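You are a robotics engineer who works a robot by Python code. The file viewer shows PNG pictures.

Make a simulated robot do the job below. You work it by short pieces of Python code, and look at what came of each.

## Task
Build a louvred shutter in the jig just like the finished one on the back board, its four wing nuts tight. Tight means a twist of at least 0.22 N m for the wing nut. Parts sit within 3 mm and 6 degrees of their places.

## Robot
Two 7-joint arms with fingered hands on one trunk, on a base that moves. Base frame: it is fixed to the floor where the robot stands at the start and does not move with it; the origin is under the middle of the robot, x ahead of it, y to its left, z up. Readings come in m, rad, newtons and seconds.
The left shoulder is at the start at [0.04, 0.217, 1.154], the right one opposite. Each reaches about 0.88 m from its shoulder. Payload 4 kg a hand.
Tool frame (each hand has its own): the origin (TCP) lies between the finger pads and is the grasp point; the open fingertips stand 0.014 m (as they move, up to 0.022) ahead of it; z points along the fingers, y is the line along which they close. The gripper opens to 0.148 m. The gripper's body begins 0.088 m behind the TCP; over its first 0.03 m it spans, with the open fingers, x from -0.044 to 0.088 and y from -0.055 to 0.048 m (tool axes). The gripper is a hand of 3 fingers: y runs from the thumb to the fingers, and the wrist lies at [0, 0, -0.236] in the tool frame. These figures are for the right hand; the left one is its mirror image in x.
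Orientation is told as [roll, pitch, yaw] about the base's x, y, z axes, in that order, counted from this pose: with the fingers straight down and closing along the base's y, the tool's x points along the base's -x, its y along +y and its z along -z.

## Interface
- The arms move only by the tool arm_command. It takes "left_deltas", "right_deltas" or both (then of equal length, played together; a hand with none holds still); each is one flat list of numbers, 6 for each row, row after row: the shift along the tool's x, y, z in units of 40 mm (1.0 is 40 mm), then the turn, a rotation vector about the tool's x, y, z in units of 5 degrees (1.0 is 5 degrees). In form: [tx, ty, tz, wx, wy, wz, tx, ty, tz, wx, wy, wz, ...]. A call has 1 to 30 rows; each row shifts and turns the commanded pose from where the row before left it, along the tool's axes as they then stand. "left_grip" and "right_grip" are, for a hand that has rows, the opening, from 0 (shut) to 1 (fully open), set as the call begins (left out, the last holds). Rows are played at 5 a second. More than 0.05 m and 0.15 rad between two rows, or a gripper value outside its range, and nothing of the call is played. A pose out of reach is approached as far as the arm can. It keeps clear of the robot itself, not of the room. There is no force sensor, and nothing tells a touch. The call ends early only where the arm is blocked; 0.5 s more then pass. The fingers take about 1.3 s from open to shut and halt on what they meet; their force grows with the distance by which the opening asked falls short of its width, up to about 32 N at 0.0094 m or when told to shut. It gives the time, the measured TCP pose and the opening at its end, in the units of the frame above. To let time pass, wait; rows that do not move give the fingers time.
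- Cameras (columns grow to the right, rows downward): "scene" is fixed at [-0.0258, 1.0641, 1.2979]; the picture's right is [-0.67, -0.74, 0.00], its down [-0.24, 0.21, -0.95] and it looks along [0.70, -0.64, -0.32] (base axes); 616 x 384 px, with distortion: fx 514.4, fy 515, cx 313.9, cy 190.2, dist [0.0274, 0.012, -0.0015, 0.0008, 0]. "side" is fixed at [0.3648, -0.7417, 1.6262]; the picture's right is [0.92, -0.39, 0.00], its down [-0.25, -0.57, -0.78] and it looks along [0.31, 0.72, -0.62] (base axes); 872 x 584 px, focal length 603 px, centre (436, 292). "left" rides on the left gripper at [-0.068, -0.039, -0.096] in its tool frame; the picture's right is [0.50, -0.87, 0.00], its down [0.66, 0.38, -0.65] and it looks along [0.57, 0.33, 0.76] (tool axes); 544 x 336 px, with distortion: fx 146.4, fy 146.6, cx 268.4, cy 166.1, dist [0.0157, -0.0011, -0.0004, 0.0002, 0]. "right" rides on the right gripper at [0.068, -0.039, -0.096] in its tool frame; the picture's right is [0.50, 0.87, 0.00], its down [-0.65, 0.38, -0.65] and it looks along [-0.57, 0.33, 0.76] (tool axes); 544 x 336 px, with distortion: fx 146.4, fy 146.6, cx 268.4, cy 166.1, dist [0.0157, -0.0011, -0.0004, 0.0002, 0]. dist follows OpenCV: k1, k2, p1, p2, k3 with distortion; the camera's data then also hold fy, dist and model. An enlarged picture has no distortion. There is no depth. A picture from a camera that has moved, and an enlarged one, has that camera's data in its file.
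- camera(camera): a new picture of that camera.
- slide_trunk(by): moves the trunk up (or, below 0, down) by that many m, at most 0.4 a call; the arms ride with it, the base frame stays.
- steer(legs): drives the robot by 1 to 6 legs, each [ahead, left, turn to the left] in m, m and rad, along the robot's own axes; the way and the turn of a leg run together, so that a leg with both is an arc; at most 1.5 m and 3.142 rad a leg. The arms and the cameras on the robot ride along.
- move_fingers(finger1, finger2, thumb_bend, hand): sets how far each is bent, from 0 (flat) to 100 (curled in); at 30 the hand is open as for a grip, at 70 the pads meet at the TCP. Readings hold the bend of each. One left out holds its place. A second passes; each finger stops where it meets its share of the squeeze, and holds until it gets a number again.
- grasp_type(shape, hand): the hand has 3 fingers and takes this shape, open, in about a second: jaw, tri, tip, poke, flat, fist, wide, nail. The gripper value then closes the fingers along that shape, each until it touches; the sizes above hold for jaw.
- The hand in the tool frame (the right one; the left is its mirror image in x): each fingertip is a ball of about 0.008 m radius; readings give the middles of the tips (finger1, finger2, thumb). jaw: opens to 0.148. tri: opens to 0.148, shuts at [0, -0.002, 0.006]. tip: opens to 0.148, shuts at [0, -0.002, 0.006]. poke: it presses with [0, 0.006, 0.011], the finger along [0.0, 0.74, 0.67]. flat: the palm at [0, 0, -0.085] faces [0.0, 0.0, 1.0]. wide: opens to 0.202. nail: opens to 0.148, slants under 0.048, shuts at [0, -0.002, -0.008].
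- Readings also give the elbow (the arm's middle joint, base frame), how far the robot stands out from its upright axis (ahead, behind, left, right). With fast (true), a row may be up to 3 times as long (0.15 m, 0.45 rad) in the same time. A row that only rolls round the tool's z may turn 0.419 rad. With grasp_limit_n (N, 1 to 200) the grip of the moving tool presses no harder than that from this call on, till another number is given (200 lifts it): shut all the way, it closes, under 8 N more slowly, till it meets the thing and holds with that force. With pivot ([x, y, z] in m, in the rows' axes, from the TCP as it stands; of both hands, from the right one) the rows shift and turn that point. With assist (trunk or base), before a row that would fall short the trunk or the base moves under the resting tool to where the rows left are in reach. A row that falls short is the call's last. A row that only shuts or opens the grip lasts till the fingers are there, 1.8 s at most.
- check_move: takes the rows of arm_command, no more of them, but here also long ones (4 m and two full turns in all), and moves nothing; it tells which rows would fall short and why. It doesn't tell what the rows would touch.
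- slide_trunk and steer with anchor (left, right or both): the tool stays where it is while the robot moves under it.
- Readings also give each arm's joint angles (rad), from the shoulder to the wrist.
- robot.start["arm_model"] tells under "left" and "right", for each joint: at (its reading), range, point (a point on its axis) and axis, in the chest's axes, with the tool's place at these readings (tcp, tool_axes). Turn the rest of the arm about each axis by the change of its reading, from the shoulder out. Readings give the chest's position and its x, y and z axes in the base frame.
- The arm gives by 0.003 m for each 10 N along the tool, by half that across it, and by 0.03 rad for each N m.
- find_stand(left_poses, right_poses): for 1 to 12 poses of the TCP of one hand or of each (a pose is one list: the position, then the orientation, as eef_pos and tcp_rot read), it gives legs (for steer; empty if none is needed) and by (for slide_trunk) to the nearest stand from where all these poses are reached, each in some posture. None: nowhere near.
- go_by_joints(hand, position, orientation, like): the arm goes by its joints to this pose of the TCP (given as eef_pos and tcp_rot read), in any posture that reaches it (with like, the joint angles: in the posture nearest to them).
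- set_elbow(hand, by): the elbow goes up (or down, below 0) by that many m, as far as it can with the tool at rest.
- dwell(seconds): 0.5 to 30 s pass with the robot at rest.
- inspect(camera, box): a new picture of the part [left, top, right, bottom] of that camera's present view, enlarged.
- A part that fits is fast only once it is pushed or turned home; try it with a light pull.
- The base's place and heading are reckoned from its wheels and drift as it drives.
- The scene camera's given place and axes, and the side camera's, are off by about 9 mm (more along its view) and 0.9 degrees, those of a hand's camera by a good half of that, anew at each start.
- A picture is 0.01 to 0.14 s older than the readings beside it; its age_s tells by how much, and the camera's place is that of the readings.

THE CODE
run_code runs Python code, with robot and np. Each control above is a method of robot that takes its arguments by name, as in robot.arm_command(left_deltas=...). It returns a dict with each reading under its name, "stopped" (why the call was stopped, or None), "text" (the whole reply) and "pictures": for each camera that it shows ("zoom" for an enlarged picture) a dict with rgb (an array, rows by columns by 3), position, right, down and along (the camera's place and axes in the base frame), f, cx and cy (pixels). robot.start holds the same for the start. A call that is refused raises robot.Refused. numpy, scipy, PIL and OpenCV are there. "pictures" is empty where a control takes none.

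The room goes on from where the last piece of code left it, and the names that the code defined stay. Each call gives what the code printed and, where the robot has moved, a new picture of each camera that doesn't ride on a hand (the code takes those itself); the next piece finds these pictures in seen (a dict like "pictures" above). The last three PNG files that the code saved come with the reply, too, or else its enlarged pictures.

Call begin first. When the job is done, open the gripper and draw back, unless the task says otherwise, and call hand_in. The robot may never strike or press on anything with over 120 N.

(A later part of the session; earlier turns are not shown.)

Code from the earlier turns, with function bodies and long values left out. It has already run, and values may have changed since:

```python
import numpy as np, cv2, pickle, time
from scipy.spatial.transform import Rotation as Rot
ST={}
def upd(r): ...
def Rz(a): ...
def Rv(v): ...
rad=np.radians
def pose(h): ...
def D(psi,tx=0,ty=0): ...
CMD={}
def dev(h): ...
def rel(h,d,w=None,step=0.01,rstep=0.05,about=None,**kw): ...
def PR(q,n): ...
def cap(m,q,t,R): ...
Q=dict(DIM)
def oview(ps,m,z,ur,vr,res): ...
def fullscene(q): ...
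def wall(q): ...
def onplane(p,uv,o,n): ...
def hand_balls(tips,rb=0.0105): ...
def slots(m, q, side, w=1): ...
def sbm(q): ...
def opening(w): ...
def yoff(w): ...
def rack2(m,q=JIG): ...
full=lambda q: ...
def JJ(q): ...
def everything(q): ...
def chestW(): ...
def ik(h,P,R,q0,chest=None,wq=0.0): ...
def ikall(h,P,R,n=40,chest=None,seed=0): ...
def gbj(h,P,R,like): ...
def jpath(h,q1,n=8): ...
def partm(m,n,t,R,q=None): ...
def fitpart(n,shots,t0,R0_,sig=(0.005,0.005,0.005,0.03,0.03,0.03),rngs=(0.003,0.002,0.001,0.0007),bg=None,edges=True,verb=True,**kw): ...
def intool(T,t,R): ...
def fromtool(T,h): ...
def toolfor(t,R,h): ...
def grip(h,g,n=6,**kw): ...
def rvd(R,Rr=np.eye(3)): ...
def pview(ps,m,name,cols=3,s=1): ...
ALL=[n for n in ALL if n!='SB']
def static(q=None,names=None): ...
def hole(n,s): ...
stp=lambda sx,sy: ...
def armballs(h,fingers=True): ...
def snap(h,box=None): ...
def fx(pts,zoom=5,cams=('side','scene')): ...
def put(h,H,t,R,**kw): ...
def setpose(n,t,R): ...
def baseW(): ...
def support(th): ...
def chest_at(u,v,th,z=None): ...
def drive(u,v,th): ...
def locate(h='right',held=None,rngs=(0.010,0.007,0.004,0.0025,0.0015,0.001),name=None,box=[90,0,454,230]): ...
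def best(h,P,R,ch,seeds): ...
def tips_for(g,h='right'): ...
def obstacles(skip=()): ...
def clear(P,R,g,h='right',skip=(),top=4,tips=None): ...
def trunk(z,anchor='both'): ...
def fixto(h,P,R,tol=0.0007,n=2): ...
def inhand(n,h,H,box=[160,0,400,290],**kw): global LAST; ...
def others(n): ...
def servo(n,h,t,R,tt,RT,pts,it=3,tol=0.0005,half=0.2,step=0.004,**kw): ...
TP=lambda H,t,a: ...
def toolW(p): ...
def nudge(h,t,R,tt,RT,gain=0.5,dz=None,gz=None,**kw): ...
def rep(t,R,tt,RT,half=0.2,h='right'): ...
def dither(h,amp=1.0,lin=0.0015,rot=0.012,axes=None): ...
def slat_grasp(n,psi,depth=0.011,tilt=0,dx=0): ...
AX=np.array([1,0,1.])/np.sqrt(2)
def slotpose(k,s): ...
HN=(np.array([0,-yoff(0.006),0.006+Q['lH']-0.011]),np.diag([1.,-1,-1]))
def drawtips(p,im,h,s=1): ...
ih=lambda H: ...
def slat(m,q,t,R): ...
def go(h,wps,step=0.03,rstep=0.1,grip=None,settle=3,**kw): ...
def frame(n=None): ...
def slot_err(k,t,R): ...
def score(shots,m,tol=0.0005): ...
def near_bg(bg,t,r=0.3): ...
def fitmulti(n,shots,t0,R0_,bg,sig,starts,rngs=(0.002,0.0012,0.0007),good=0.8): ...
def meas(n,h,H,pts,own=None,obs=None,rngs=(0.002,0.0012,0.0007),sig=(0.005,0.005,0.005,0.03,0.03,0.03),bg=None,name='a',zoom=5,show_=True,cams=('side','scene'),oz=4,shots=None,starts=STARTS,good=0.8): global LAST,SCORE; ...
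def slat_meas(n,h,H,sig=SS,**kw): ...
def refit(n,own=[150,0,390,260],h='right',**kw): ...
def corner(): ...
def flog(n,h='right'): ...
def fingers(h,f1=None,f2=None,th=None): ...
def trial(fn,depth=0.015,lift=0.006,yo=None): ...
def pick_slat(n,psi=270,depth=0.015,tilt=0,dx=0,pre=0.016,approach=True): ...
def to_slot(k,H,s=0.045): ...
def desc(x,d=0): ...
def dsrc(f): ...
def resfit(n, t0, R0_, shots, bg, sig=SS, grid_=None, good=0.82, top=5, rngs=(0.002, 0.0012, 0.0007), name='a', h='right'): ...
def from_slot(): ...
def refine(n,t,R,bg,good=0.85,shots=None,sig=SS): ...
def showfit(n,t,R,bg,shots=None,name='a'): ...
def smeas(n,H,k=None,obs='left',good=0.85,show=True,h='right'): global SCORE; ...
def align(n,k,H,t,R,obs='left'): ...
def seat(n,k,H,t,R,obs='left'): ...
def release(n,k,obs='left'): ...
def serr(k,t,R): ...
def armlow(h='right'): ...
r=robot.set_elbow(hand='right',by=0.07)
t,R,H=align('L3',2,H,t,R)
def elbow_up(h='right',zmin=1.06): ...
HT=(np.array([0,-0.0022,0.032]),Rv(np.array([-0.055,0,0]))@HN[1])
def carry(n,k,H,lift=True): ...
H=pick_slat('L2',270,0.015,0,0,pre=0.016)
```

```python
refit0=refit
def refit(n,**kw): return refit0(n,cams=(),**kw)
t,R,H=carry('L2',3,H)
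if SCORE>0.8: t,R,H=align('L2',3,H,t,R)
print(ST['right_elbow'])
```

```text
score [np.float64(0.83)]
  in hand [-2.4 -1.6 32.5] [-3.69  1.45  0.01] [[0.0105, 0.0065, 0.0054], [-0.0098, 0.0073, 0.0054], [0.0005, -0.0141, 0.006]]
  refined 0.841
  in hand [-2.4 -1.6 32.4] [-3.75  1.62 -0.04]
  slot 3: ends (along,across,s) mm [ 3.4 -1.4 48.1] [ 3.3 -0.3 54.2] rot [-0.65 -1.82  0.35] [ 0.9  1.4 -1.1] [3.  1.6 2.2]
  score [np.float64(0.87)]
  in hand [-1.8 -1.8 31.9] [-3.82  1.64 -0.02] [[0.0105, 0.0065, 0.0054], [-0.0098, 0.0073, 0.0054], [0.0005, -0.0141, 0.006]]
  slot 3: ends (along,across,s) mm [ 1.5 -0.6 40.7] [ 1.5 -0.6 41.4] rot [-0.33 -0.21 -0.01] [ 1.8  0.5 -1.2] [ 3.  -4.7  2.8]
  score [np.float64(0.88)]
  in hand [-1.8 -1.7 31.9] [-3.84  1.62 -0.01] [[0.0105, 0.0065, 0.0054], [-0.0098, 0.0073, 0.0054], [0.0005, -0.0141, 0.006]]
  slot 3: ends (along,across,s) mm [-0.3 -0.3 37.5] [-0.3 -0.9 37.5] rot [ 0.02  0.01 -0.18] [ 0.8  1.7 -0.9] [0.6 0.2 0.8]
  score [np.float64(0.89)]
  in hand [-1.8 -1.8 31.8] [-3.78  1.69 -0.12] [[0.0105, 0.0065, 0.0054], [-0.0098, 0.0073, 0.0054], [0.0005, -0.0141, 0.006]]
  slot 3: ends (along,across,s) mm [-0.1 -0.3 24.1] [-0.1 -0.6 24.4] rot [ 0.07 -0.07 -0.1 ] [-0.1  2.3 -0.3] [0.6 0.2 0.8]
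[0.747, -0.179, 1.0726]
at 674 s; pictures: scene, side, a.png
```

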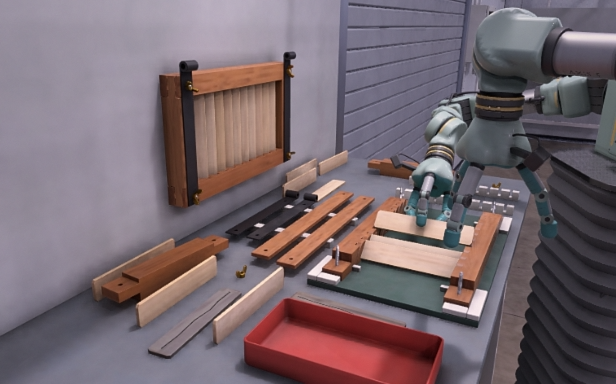

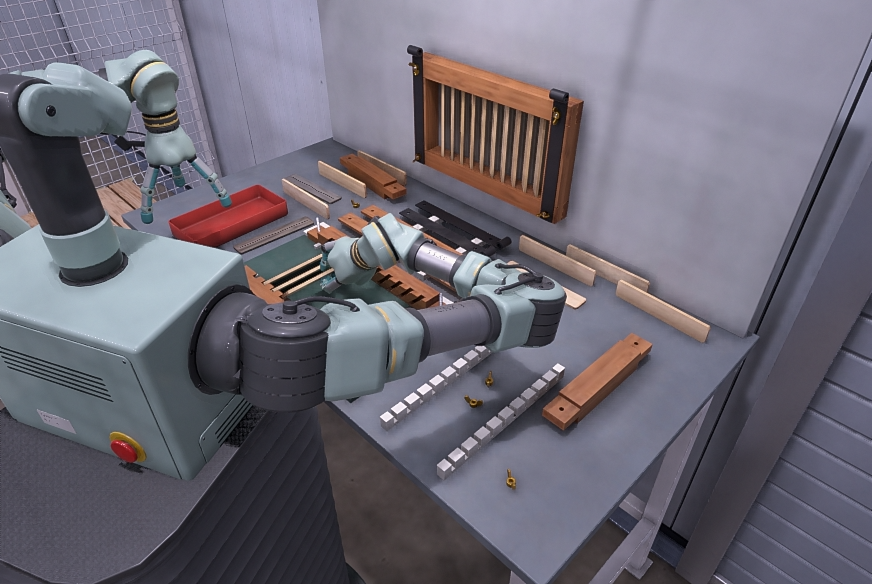

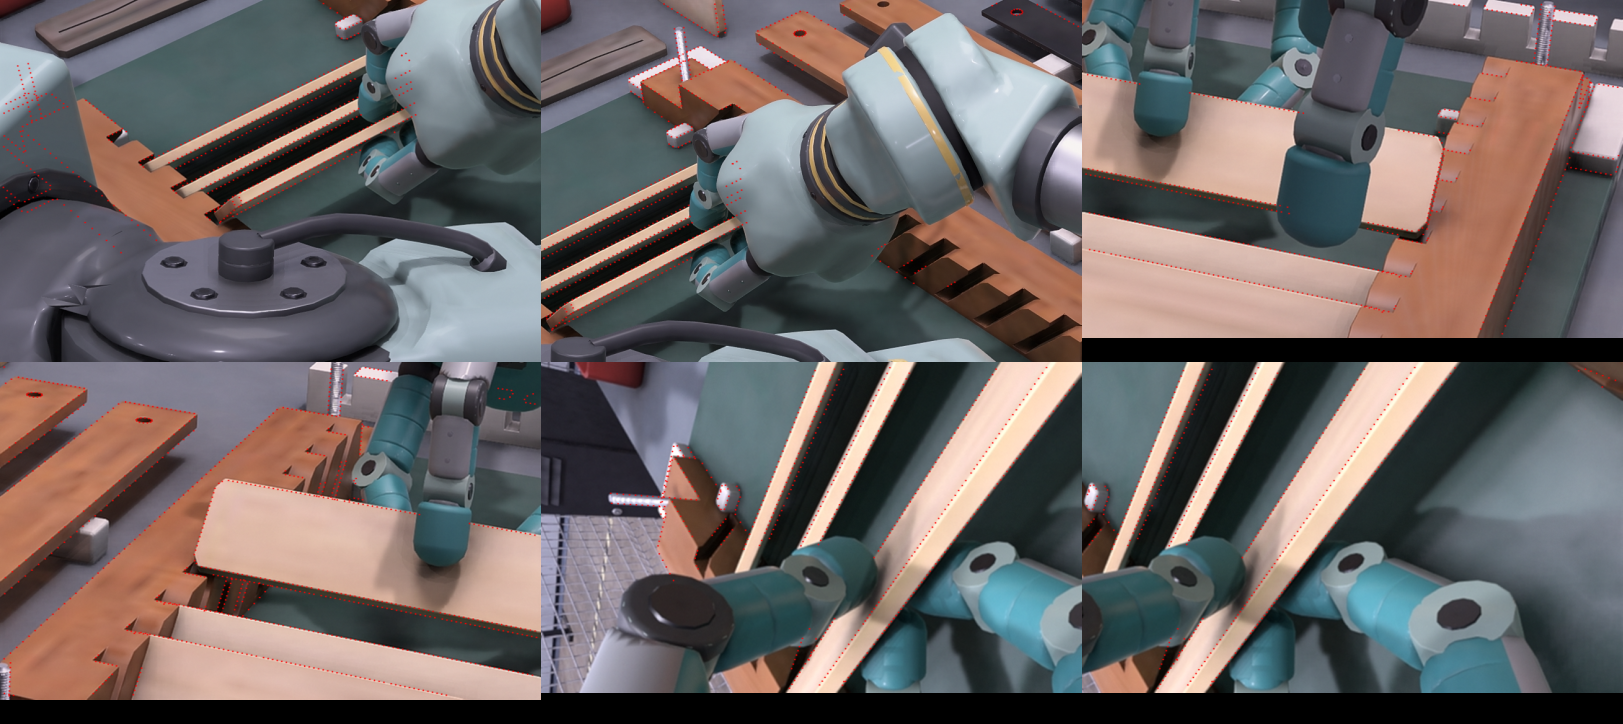

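```python
H=seat('L2',3,H,t,R); print(dev('right'))
release('L2',3)
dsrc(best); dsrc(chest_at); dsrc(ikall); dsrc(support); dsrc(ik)
for n in ['L5','L6','L7','L8','L9','L10']:
  for psi in (270,90):
    for tilt in (0,10,20,30):
        P,R=slat_grasp(n,psi,0.015,tilt)
        print(n,psi,tilt,np.round(R[:,2],2),clear(P,R,opening(0.016),skip=(n,),top=2))
```

```text
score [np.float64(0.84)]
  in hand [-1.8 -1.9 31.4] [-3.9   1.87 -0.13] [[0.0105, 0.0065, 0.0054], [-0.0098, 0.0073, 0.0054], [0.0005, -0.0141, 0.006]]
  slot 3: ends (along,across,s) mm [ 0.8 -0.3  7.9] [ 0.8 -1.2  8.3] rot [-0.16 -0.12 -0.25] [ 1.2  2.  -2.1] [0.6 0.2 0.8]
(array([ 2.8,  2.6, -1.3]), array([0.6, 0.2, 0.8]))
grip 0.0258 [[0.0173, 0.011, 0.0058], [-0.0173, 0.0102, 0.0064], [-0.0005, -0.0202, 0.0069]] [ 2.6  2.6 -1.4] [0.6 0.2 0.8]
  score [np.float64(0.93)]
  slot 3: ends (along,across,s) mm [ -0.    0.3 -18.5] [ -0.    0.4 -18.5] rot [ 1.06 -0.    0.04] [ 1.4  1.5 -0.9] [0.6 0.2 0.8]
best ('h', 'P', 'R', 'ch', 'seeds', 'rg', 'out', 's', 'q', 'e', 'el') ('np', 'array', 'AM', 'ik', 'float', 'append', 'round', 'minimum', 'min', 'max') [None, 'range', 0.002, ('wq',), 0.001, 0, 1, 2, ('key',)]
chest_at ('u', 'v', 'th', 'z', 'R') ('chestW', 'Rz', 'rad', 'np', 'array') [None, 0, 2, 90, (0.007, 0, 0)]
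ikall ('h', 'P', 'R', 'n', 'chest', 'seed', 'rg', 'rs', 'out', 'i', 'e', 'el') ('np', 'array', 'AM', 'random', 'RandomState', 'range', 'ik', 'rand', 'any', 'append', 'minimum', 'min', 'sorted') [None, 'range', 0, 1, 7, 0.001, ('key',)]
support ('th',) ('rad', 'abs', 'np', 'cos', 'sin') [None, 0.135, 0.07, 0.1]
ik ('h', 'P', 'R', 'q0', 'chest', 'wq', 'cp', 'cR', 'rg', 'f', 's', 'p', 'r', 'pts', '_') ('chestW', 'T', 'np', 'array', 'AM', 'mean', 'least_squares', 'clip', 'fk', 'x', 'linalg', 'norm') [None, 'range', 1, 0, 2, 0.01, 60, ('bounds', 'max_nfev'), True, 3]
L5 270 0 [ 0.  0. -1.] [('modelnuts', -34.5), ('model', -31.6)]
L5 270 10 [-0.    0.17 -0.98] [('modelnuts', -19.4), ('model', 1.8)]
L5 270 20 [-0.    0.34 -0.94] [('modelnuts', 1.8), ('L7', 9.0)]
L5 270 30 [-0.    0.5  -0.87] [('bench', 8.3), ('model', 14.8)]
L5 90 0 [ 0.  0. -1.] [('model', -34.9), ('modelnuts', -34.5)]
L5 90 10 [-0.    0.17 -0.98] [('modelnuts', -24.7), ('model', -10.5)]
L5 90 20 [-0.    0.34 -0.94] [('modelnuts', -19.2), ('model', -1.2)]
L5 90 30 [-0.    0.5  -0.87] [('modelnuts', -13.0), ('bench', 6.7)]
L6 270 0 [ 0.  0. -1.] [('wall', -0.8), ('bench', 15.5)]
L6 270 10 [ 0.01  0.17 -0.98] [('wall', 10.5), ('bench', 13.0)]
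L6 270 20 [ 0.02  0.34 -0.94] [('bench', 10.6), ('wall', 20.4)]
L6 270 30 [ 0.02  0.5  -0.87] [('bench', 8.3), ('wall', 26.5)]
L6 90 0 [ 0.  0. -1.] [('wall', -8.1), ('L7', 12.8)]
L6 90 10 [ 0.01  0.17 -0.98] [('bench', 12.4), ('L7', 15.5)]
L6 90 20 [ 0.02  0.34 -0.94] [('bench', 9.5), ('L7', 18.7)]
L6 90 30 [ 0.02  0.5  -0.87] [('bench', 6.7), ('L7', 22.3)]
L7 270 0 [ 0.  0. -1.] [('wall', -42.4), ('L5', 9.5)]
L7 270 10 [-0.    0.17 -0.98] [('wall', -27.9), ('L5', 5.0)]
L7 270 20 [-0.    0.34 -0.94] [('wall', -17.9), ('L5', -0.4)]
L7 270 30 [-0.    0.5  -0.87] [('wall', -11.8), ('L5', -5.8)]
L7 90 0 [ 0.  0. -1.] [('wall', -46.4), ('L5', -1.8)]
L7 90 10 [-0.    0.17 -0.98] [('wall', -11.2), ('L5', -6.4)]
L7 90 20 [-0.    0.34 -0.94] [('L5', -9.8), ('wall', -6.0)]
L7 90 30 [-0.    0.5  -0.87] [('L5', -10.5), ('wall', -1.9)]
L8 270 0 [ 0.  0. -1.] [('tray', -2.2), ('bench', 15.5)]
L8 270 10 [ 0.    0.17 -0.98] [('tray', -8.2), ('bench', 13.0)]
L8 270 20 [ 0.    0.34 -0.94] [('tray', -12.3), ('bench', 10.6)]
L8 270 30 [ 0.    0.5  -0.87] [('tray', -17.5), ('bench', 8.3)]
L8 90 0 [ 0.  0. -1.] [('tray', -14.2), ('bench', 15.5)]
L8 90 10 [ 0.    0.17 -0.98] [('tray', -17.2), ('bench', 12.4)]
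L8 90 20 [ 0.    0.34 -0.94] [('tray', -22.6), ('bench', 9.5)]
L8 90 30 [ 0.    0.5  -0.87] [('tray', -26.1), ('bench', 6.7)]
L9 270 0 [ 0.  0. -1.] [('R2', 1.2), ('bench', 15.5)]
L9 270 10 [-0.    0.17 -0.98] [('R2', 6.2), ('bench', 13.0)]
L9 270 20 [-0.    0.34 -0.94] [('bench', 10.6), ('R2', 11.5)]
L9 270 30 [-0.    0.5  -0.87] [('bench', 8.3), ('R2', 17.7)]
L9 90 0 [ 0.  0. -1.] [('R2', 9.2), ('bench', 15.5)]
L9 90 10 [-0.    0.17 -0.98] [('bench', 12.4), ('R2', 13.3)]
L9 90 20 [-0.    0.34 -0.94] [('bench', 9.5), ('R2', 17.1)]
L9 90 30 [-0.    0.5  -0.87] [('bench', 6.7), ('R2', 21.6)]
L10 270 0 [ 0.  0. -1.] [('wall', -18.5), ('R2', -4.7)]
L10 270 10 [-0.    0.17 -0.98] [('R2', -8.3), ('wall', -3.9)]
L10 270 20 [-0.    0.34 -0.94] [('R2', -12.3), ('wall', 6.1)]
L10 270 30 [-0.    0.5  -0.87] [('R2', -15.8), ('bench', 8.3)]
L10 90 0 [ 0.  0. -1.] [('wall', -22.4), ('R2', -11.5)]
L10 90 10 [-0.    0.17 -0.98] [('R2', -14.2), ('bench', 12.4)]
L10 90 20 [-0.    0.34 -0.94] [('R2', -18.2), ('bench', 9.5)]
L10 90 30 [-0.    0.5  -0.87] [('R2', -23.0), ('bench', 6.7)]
at 683 s; pictures: scene, side, a.png
```

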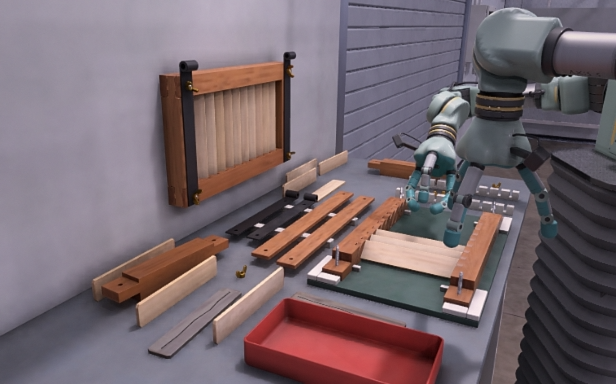

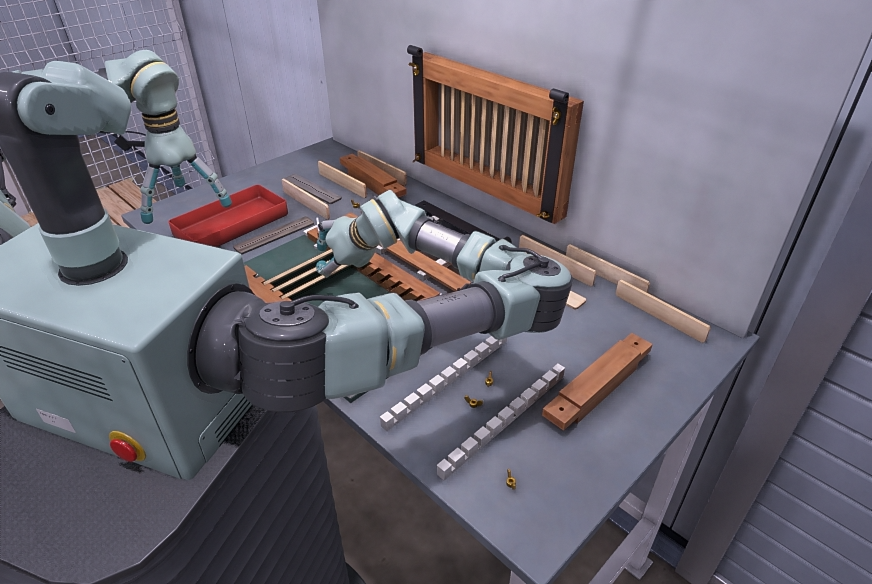

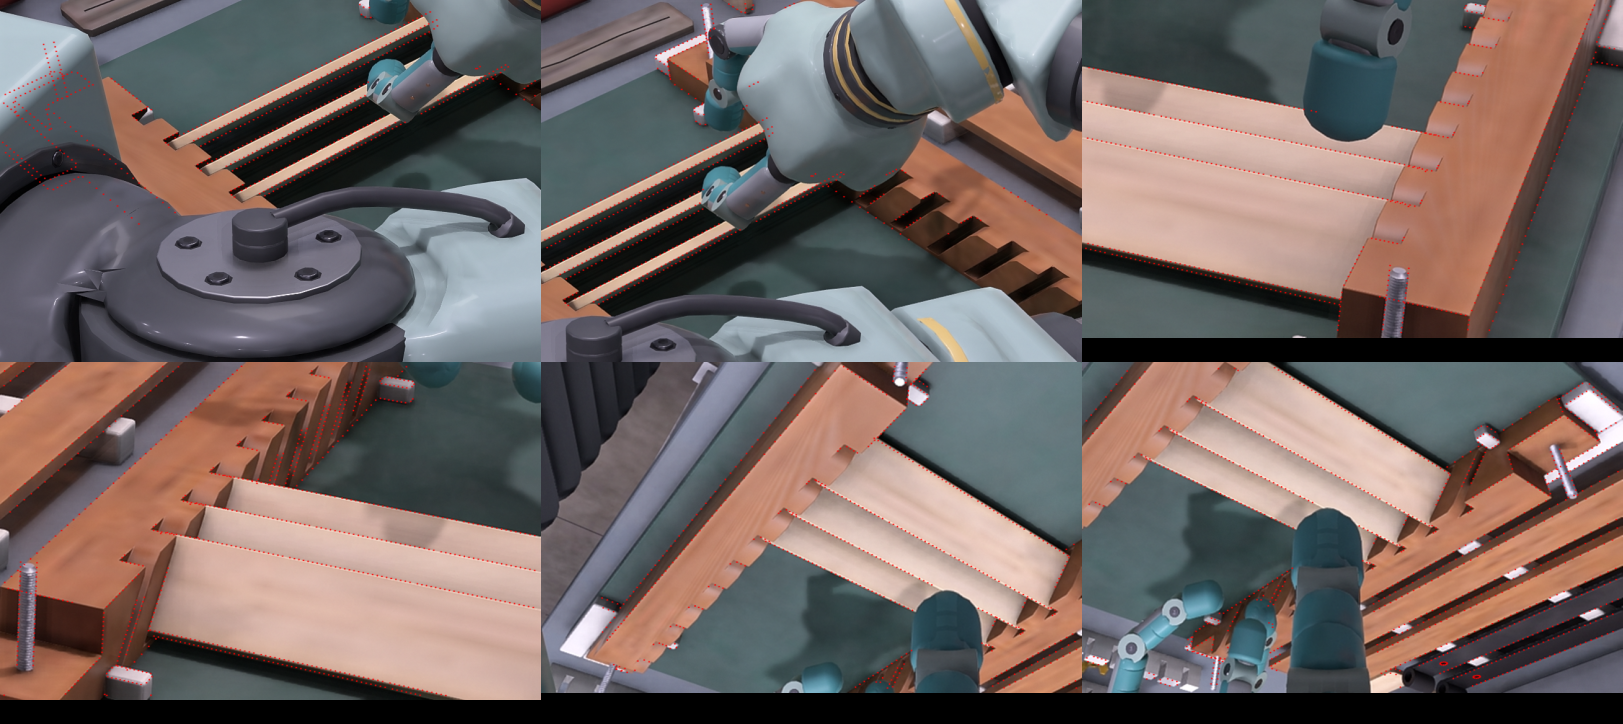

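```python
q=np.array(ST['right_joint angles']); print(q, chestW()[0], ST['chest position'], ST['trunk travel left (down, up)'], ST['stands out'])
P,R=slat_grasp('L6',270,0.015,15)
print(best('right',P,R,chest_at(0.3,0.165,50),[q]))
def stands(P,R,us,ths,zs=(None,),seeds=None,h='right',top=6):
    out=[]
    seeds=seeds or [np.array(ST[h+'_joint angles'])]
    for u in us:
        for th in ths:
            for z in zs:
                v=0.41-support(th)
                b=best(h,P,R,chest_at(u,v,th,z),seeds)
                if b is not None: out.append((u,round(v,3),th,z,b))
    return out
print([(th,round(0.41-support(th),3)) for th in range(-60,91,15)])
```

```text
[ 1.321  0.707 -1.421  2.089 -2.19   0.953  0.037] [0.1985 0.1616 1.1687] [0.216, -0.1215, 1.1681] [-0.34, 0.165] [0.556, 0.276, 0.566, 0.498]
(np.float64(0.85), array([ 1.3 ,  1.39, -1.47,  0.89, -2.02,  1.39,  0.06]), array([0.56, 0.69, 1.15]))
[(-60, np.float64(0.182)), (-45, np.float64(0.165)), (-30, np.float64(0.158)), (-15, np.float64(0.161)), (0, np.float64(0.175)), (15, np.float64(0.161)), (30, np.float64(0.158)), (45, np.float64(0.165)), (60, np.float64(0.182)), (75, np.float64(0.207)), (90, np.float64(0.24))]
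at 683 s; pictures: none, as the robot has not moved
```

```python
def tab(label,P,R,us,ths,z=None,h='right',seeds=None):
    seeds=seeds or [np.array(ST[h+'_joint angles'])]
    print(label,' cols th',ths)
    for u in us:
        row=[]
        for th in ths:
            b=best(h,P,R,chest_at(u,0.41-support(th),th,z),seeds)
            row.append('   --    ' if b is None else '%.2f/%.2f'%(b[0],b[1][3]))
        print('  u',u,'  '.join(row))
tab('L6 t15',*slat_grasp('L6',270,0.015,15),[0.2,0.3],[25,35,45,60])
tab('L5 t25',*slat_grasp('L5',270,0.015,25),[0.1,0.2,0.3],[15,25,35,45,60])
tab('L7 90 t30',*slat_grasp('L7',90,0.015,30),[0.1,0.2,0.3],[15,25,35,45,60])
for k in (4,5,6,9):
    tab('slot%d'%k,*toolfor(*slotpose(k,-0.0185),HT),[0.0,0.1,0.2,0.3],[0,15,25,35,45])
```

```text
L6 t15  cols th [25, 35, 45, 60]
  u 0.2    --         --      0.55/0.58  0.78/0.87
  u 0.3    --      0.39/0.42  0.79/0.82  0.77/1.10
L5 t25  cols th [15, 25, 35, 45, 60]
  u 0.1    --      0.64/0.67  0.76/0.98  0.68/1.19  0.69/1.41
  u 0.2    --      0.43/0.46  0.75/0.90  0.64/1.16  0.79/1.44
  u 0.3    --         --      0.59/0.62  0.68/1.01  0.50/1.36
L7 90 t30  cols th [15, 25, 35, 45, 60]
  u 0.1    --         --         --      0.00/0.86  0.06/1.08
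  u 0.2    --         --      0.07/0.64  0.24/0.95  0.46/1.22
  u 0.3    --         --      0.14/0.50  0.39/0.91  0.51/1.25
slot4  cols th [0, 15, 25, 35, 45]
  u 0.0 0.51/2.00  0.36/2.16  0.25/2.27  0.15/2.37  0.06/2.45
  u 0.1 0.61/1.90  0.44/2.08  0.31/2.20  0.18/2.33  0.06/2.45
  u 0.2 0.57/1.71  0.61/1.90  0.47/2.04  0.33/2.18  0.19/2.33
  u 0.3 0.29/1.42  0.60/1.63  0.50/1.78  0.35/1.95  0.22/2.11
slot5  cols th [0, 15, 25, 35, 45]
  u 0.0 0.50/2.01  0.35/2.16  0.25/2.26  0.16/2.35  0.09/2.43
  u 0.1 0.57/1.95  0.40/2.11  0.28/2.24  0.16/2.35  0.05/2.46
  u 0.2 0.66/1.78  0.55/1.97  0.41/2.10  0.27/2.24  0.14/2.38
  u 0.3 0.38/1.53  0.63/1.73  0.48/1.88  0.34/2.03  0.22/2.19
slot6  cols th [0, 15, 25, 35, 45]
  u 0.0 0.51/2.01  0.36/2.15  0.26/2.25  0.18/2.33  0.12/2.39
  u 0.1 0.54/1.98  0.37/2.14  0.26/2.26  0.15/2.37  0.05/2.47
  u 0.2 0.67/1.85  0.49/2.02  0.36/2.16  0.22/2.29  0.09/2.42
  u 0.3 0.47/1.62  0.61/1.81  0.47/1.96  0.35/2.11  0.24/2.26
slot9  cols th [0, 15, 25, 35, 45]
  u 0.0 0.57/1.94  0.44/2.07  0.37/2.14  0.32/2.19  0.30/2.21
  u 0.1 0.50/2.01  0.36/2.16  0.26/2.25  0.18/2.33  0.12/2.39
  u 0.2 0.54/1.97  0.37/2.14  0.26/2.25  0.15/2.37  0.05/2.47
  u 0.3 0.67/1.84  0.50/2.02  0.36/2.15  0.23/2.28  0.10/2.41
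at 683 s; pictures: none, as the robot has not moved
```

```python
from_slot()
drive(0.30,0.163,42)
print(baseW(), pose('left')[0], pose('right')[0])
go('left',[(np.array([-0.2,0.44,1.05]),D(340))])
_=locate('left',name='a'); print(baseW())
```

```text
base [ 0.302  0.166 42.092] None []
(np.float64(0.3018864504218149), np.float64(0.16607489283809948), np.float64(42.091774423879144)) [-0.2352  0.3136  1.0383] [0.0892 0.6878 0.9995]
locate n 1757 med 0.20 shift [-3.47  0.29  0.06] base [ 0.2984  0.1663 42.1485]
(np.float64(0.2983795965976944), np.float64(0.16627006560236518), np.float64(42.148543634085286))
at 692 s; pictures: scene, side, a.png
```

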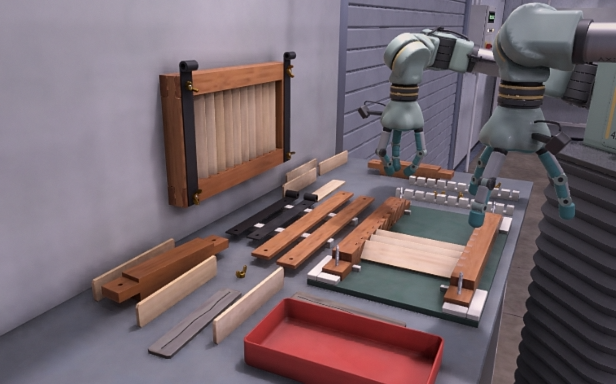

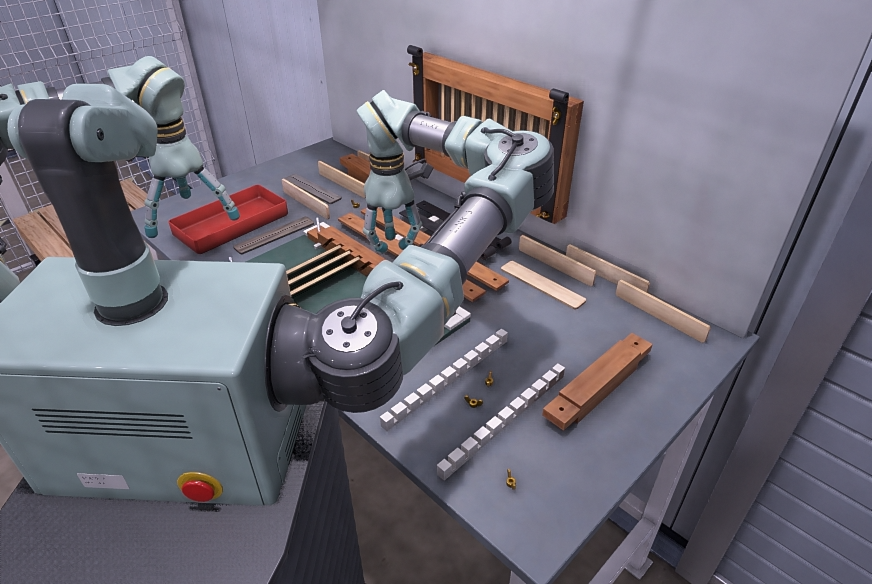

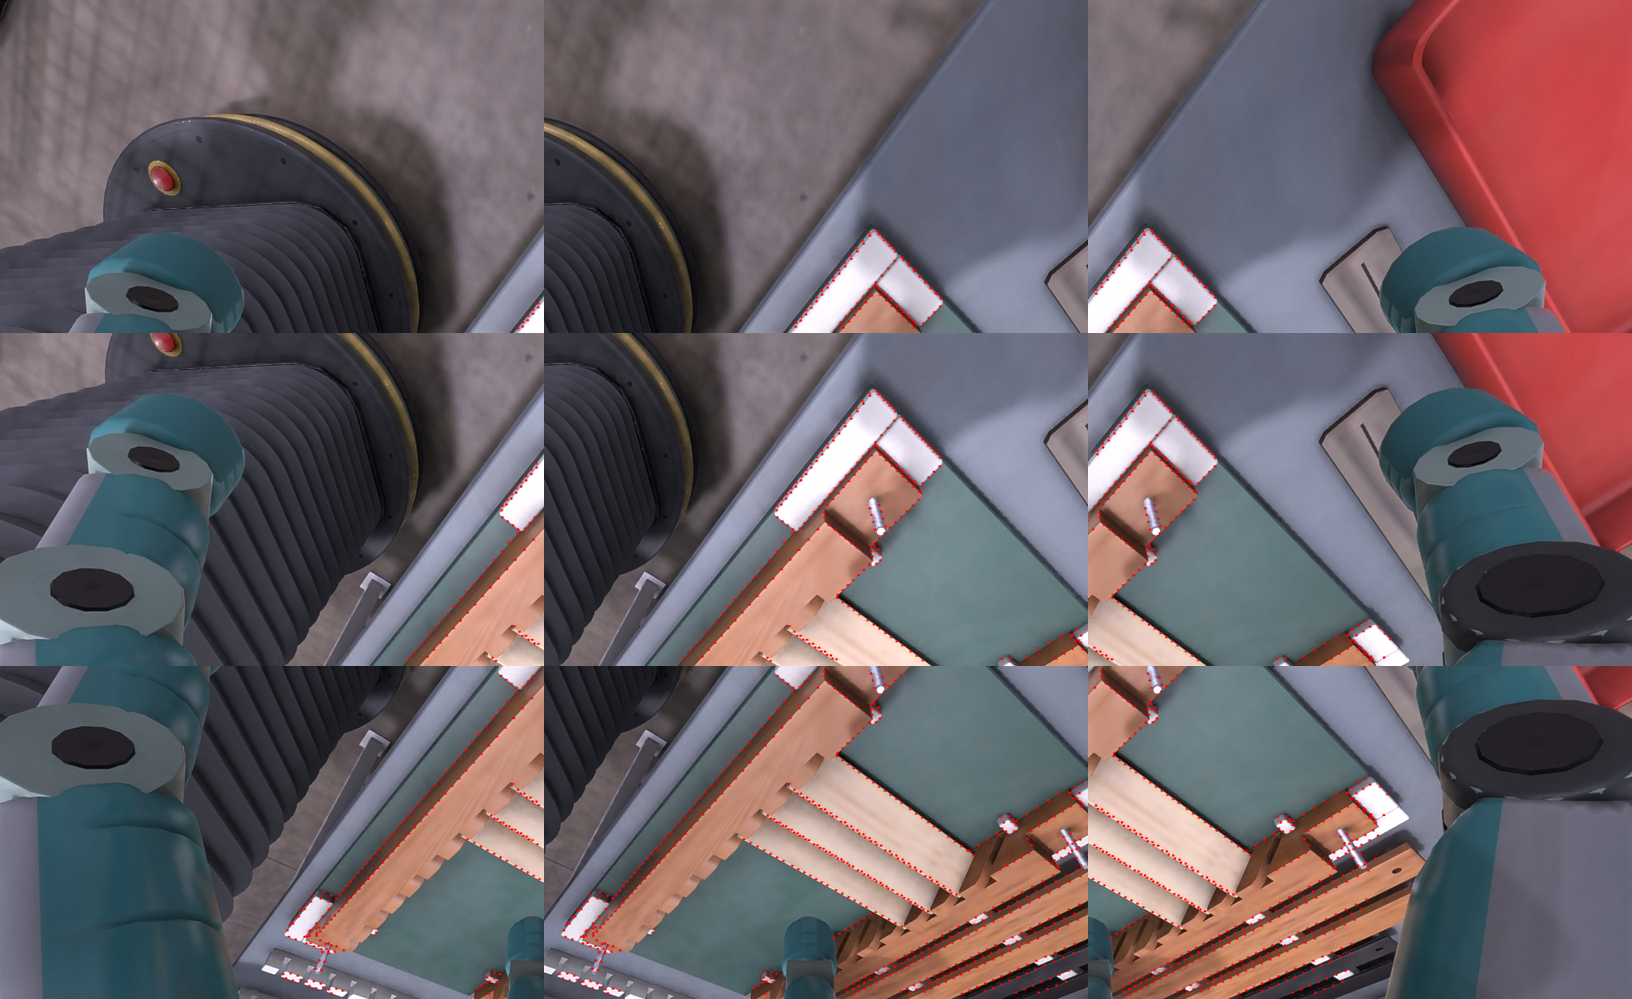

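```python
def sgrasp(n,psi,depth=0.015,tilt=0,dx=0,pitch=0):
    P,R=slat_grasp(n,psi,depth,tilt,dx)
    if pitch:
        t_,R_=PR(Q,n); c=P+R@np.array([0,yoff(0.006) if False else -0.0037,0.006])
        Rp=Rv(R[:,1]*rad(pitch)); R=Rp@R; P=c+Rp@(P-c)
    return P,R
def pathclear(wps,g,skip=(),h='right',n=6):
    P0,R0=CMD[h]; worst={}
    for P1,R1 in wps:
        w=Rot.from_matrix(R1@R0.T).as_rotvec()
        for f in np.linspace(0,1,n+1)[1:]:
            for k,v in clear(P0+(P1-P0)*f,Rv(w*f)@R0,g,h=h,skip=skip,top=3):
                worst[k]=min(worst.get(k,1e9),v)
        P0,R0=P1,R1
    return sorted(worst.items(),key=lambda x:x[1])[:4]
P,R=sgrasp('L6',270,0.015,15)
wps=[(np.array([0.40,0.85,1.0]),R),(P+np.array([0,-0.02,0.08]),R),(P+np.array([0,0,0.035]),R)]
print(pathclear(wps,opening(0.016)))
go('right',wps,grip=opening(0.016),settle=4)
refit('L6',name='a')
for sh in LAST: print(sh[0]['cam'],np.round(sh[0]['dp']*1000,1))
showfit('L6',*PR(Q,'L6'),others('L6'))
```

```text
[('L6', 11.8), ('wall', 15.3), ('bench', 46.8), ('SAbolt', 62.8)]
  score [np.float64(0.87)]
L6 [0.4947 1.0208 0.8497] [ 0.03  0.28 -2.87]
right [ 1.2  0.7  0.9  0.4 -0.8 -0. ]
at 697 s; pictures: scene, side, a.png
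```

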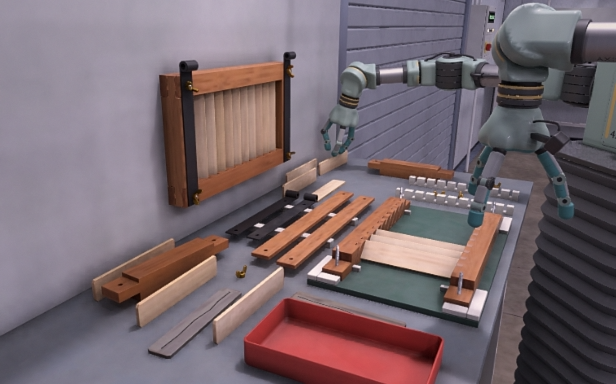

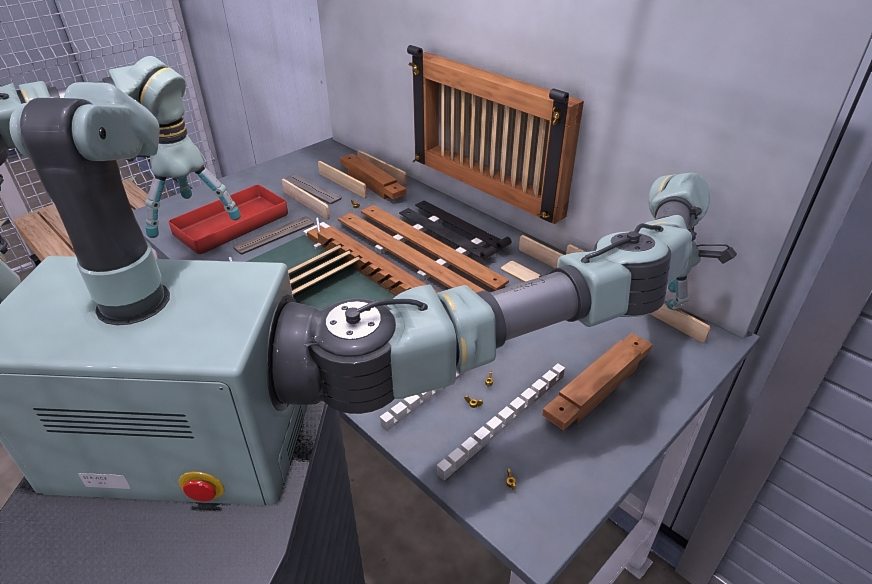

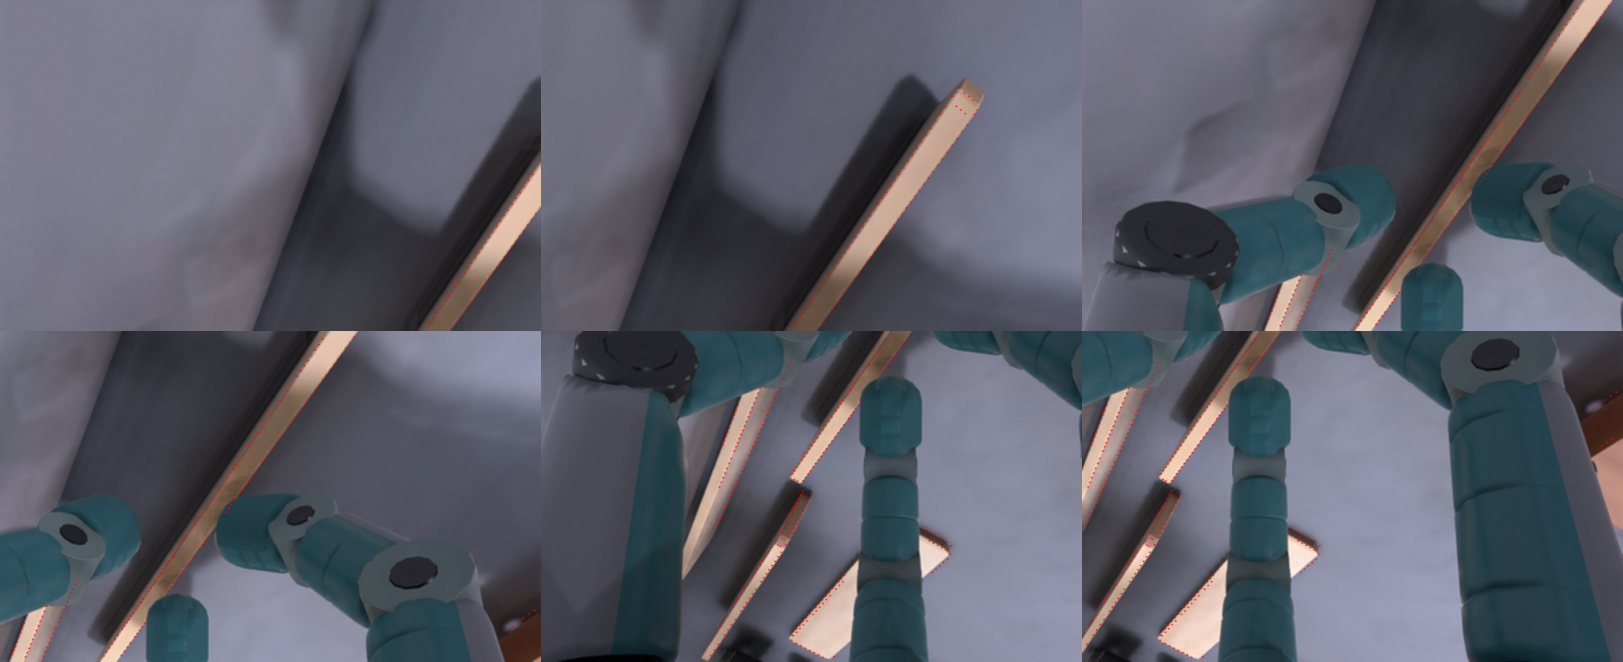

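```python
def take(n,P,R,lift=0.008,h='right'):
    fixto(h,P+np.array([0,0,0.035]),R,n=1)
    rel(h,np.array([0,0,-0.035]),step=0.007)
    fixto(h,P,R,n=1,tol=0.001)
    grip(h,opening(0.0045),n=10,grasp_limit_n=200)
    t,Rs=PR(Q,n)
    if (R[:,0]@Rs[:,0])<0: Rs=Rs@Rz(np.pi)
    H=intool(pose(h),t,Rs)
    if n in ALL: ALL.remove(n)
    rel(h,np.array([0,0,lift]),step=0.003)
    Hg=(np.array([H[0][0],-0.003,0.033]),HT[1])
    return slat_meas(n,h,Hg,rngs=(0.003,0.0015,0.0007),good=0.75)
P,R=sgrasp('L6',270,0.016,15)
t,R,H=take('L6',P,R); print(t)
```

```text
fixto [-0.4  1.4  0.1] [-1.4 -2.9  4.1]
fixto [-0.8 -2.2  0.1] [ 4.2  7.8 -6.9]
grip 0.0117 [[0.0093, 0.0064, 0.004], [-0.0081, 0.0059, 0.0049], [0.0005, -0.0142, 0.0041]] [2.7 1.5 0.7] [-1.4 -1.  -1.5]
  score [np.float64(0.84), np.float64(0.62), np.float64(0.54), np.float64(0.54), np.float64(0.54)]
  in hand [-1.3 -3.4 30.8] [-1.48 -3.52  1.13] [[0.0099, 0.0067, 0.0061], [-0.0104, 0.0061, 0.0042], [0.0007, -0.0142, 0.0059]]
[0.4942 1.0306 0.856 ]
at 707 s; pictures: scene, side, a.png
```

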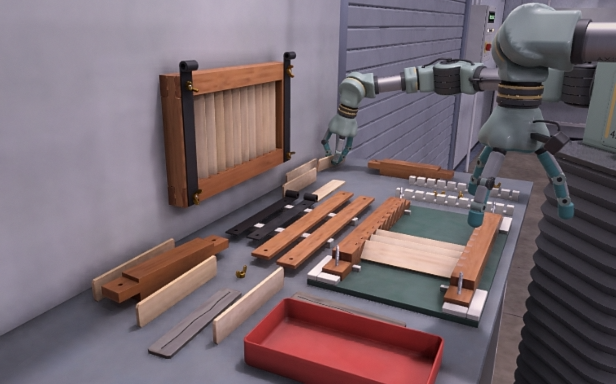

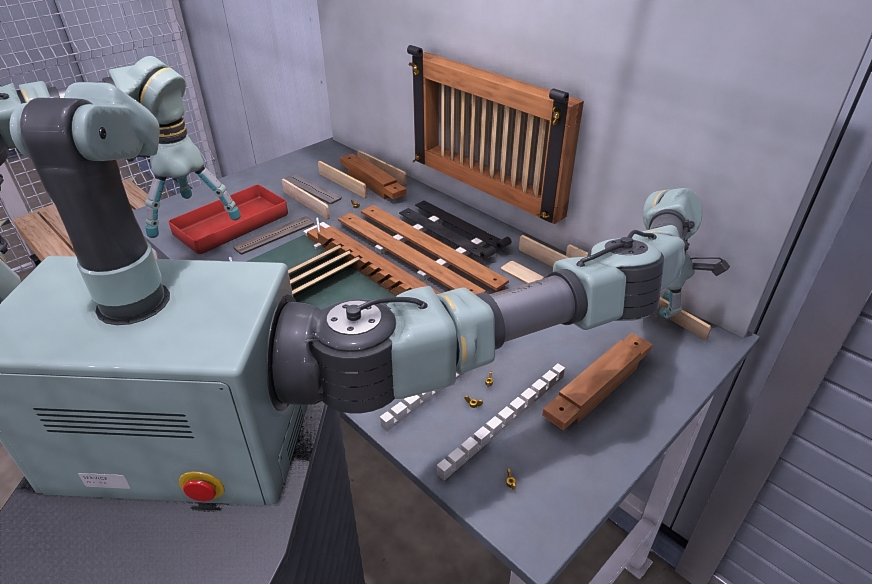

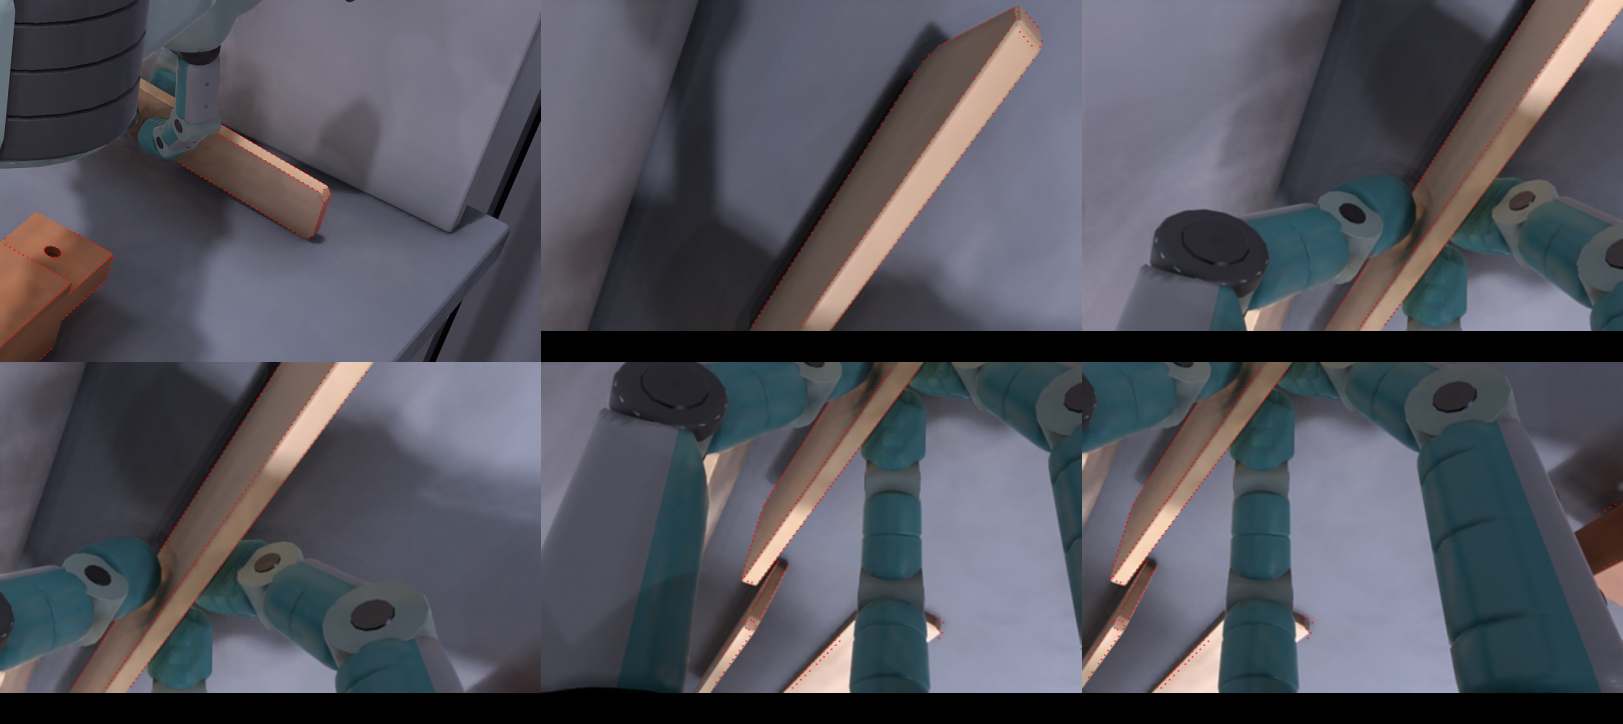

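```python
rel('right',np.array([0,-0.005,0.06]),step=0.008,settle=0)
go('right',[(np.array([0.45,0.88,0.99]),D(270))],step=0.02,settle=0)
def carry(n,k,H,lift=True):
    if lift: rel('right',np.array([0,0,0.05]),step=0.008,settle=0)
    w=Rot.from_matrix(H[1]@HN[1].T).as_rotvec(); w[0]=-0.055
    Hc=(np.array([H[0][0],-0.0022,np.clip(H[0][2],0.029,0.038)]),Rv(w*np.array([1,0.8,0.5]))@HN[1])
    to_slot(k,Hc,0.054)
    elbow_up()
    return smeas(n,Hc,k)
t,R,H=carry('L6',4,H,lift=False)
print(ST['right_elbow'],ST['right_joint angles'])
for sh in LAST: print(sh[0]['cam'],np.round(sh[0]['dp']*1000,1))
```

```text
score [np.float64(0.89)]
  in hand [-0.5 -3.  31.5] [-2.01 -1.44  1.24] [[0.0097, 0.0063, 0.0052], [-0.01, 0.0059, 0.006], [0.0007, -0.0142, 0.0059]]
  slot 4: ends (along,across,s) mm [ 4.4  1.1 53.4] [ 4.3 -1.6 59. ] rot [ 1.25 -1.7  -0.8 ] [1.2 3.1 0.3] [ 1.2  3.  -7.8]
[0.8181, -0.1888, 1.1202] [1.356, 0.932, -1.593, 2.285, -2.656, 0.993, 0.518]
side [-0.  0.  0.  0.  0.  0.]
scene [ 0. -0. -0. -0.  0. -0.]
right [ 0.9 -0.4 -0.1  2.8 -1.5  0.9]
left [-0.8  1.5  0.5 -0.1 -1.7 -0.7]
at 721 s; pictures: scene, side, a.png
```

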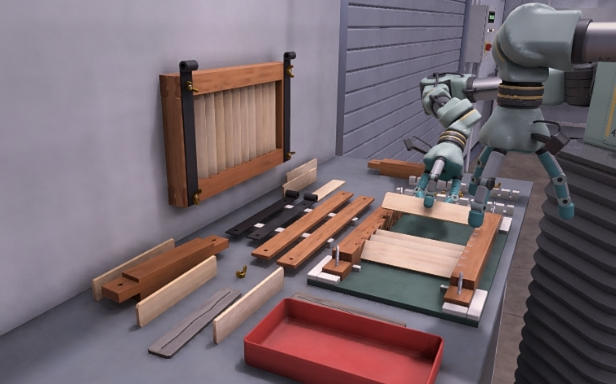

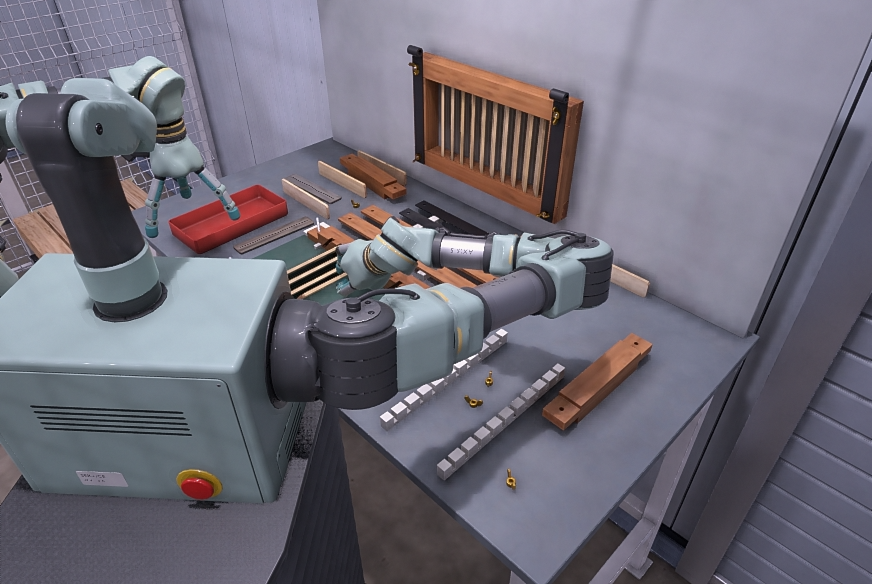

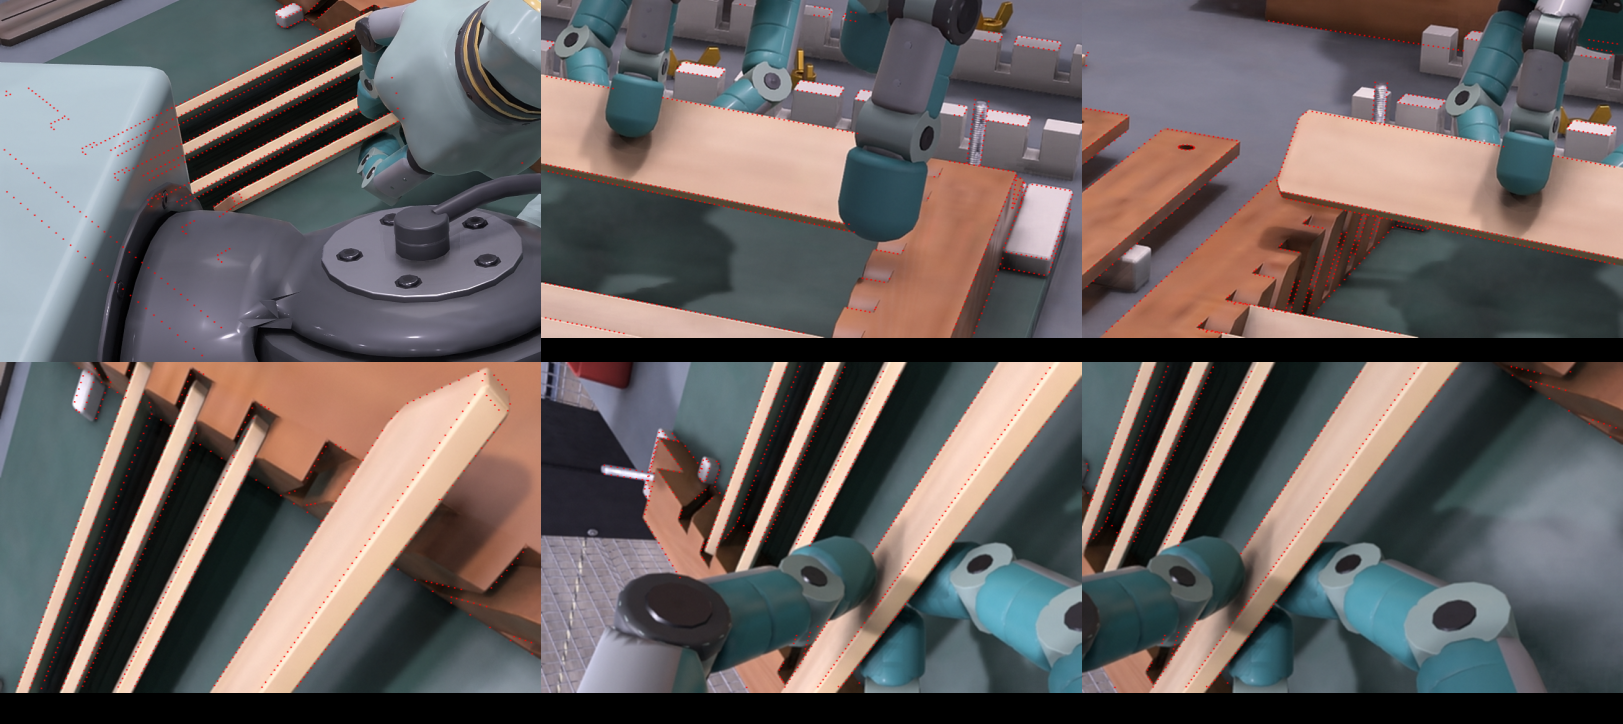

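```python
t,R,H=align('L6',4,H,t,R)
H=seat('L6',4,H,t,R); print(dev('right'))
release('L6',4)
```

```text
score [np.float64(0.86)]
  in hand [-0.4 -3.  31.8] [-1.92 -1.43  1.27] [[0.0097, 0.0063, 0.0052], [-0.01, 0.0059, 0.006], [0.0007, -0.0142, 0.0059]]
  slot 4: ends (along,across,s) mm [ 0.4  0.2 41.6] [ 0.4 -0.4 42.5] rot [ 0.29 -0.25 -0.18] [ 1.7  3.5 -0.2] [-0.2  4.7 -7.3]
  score [np.float64(0.75)]
  in hand [-0.2 -3.  32.1] [-1.75 -1.41  1.22] [[0.0097, 0.0063, 0.0052], [-0.01, 0.0059, 0.006], [0.0007, -0.0142, 0.0059]]
  refined 0.818
  in hand [-1.8 -3.  32.1] [-1.79 -1.33  1.15]
  slot 4: ends (along,across,s) mm [ 0.2  0.  22.9] [ 0.2 -0.4 24.3] rot [ 0.34 -0.41 -0.14] [ 2.6  2.7 -0.5] [-0.2  4.7 -7.3]
  score [np.float64(0.64)]
  in hand [-1.  -2.8 32.8] [-1.6  -1.49  1.31] [[0.0097, 0.0063, 0.0052], [-0.01, 0.0059, 0.006], [0.0007, -0.0142, 0.0059]]
  refined 0.683
  in hand [-0.9 -2.7 33. ] [-1.54 -1.38  1.2 ]
  slot 4: ends (along,across,s) mm [0.1 1.2 5.7] [0.1 0.5 6.5] rot [ 0.86 -0.25 -0.23] [1.9 3.7 0.7] [-0.2  4.7 -7.3]
(array([2. , 3.1, 0.2]), array([-0.2,  4.7, -7.3]))
grip 0.0242 [[0.0188, 0.0106, 0.0064], [-0.0181, 0.0101, 0.0058], [0.0, -0.02, 0.0064]] [ 1.8  3.1 -0.2] [-0.2  4.7 -7.3]
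  score [np.float64(0.82)]
  slot 4: ends (along,across,s) mm [  0.7  -0.6 -17.6] [  0.7  -0.3 -17.5] rot [-0.06 -0.01  0.1 ] [1.7 2.9 0.9] [-0.2  4.7 -7.3]
at 733 s; pictures: scene, side, a.png
```

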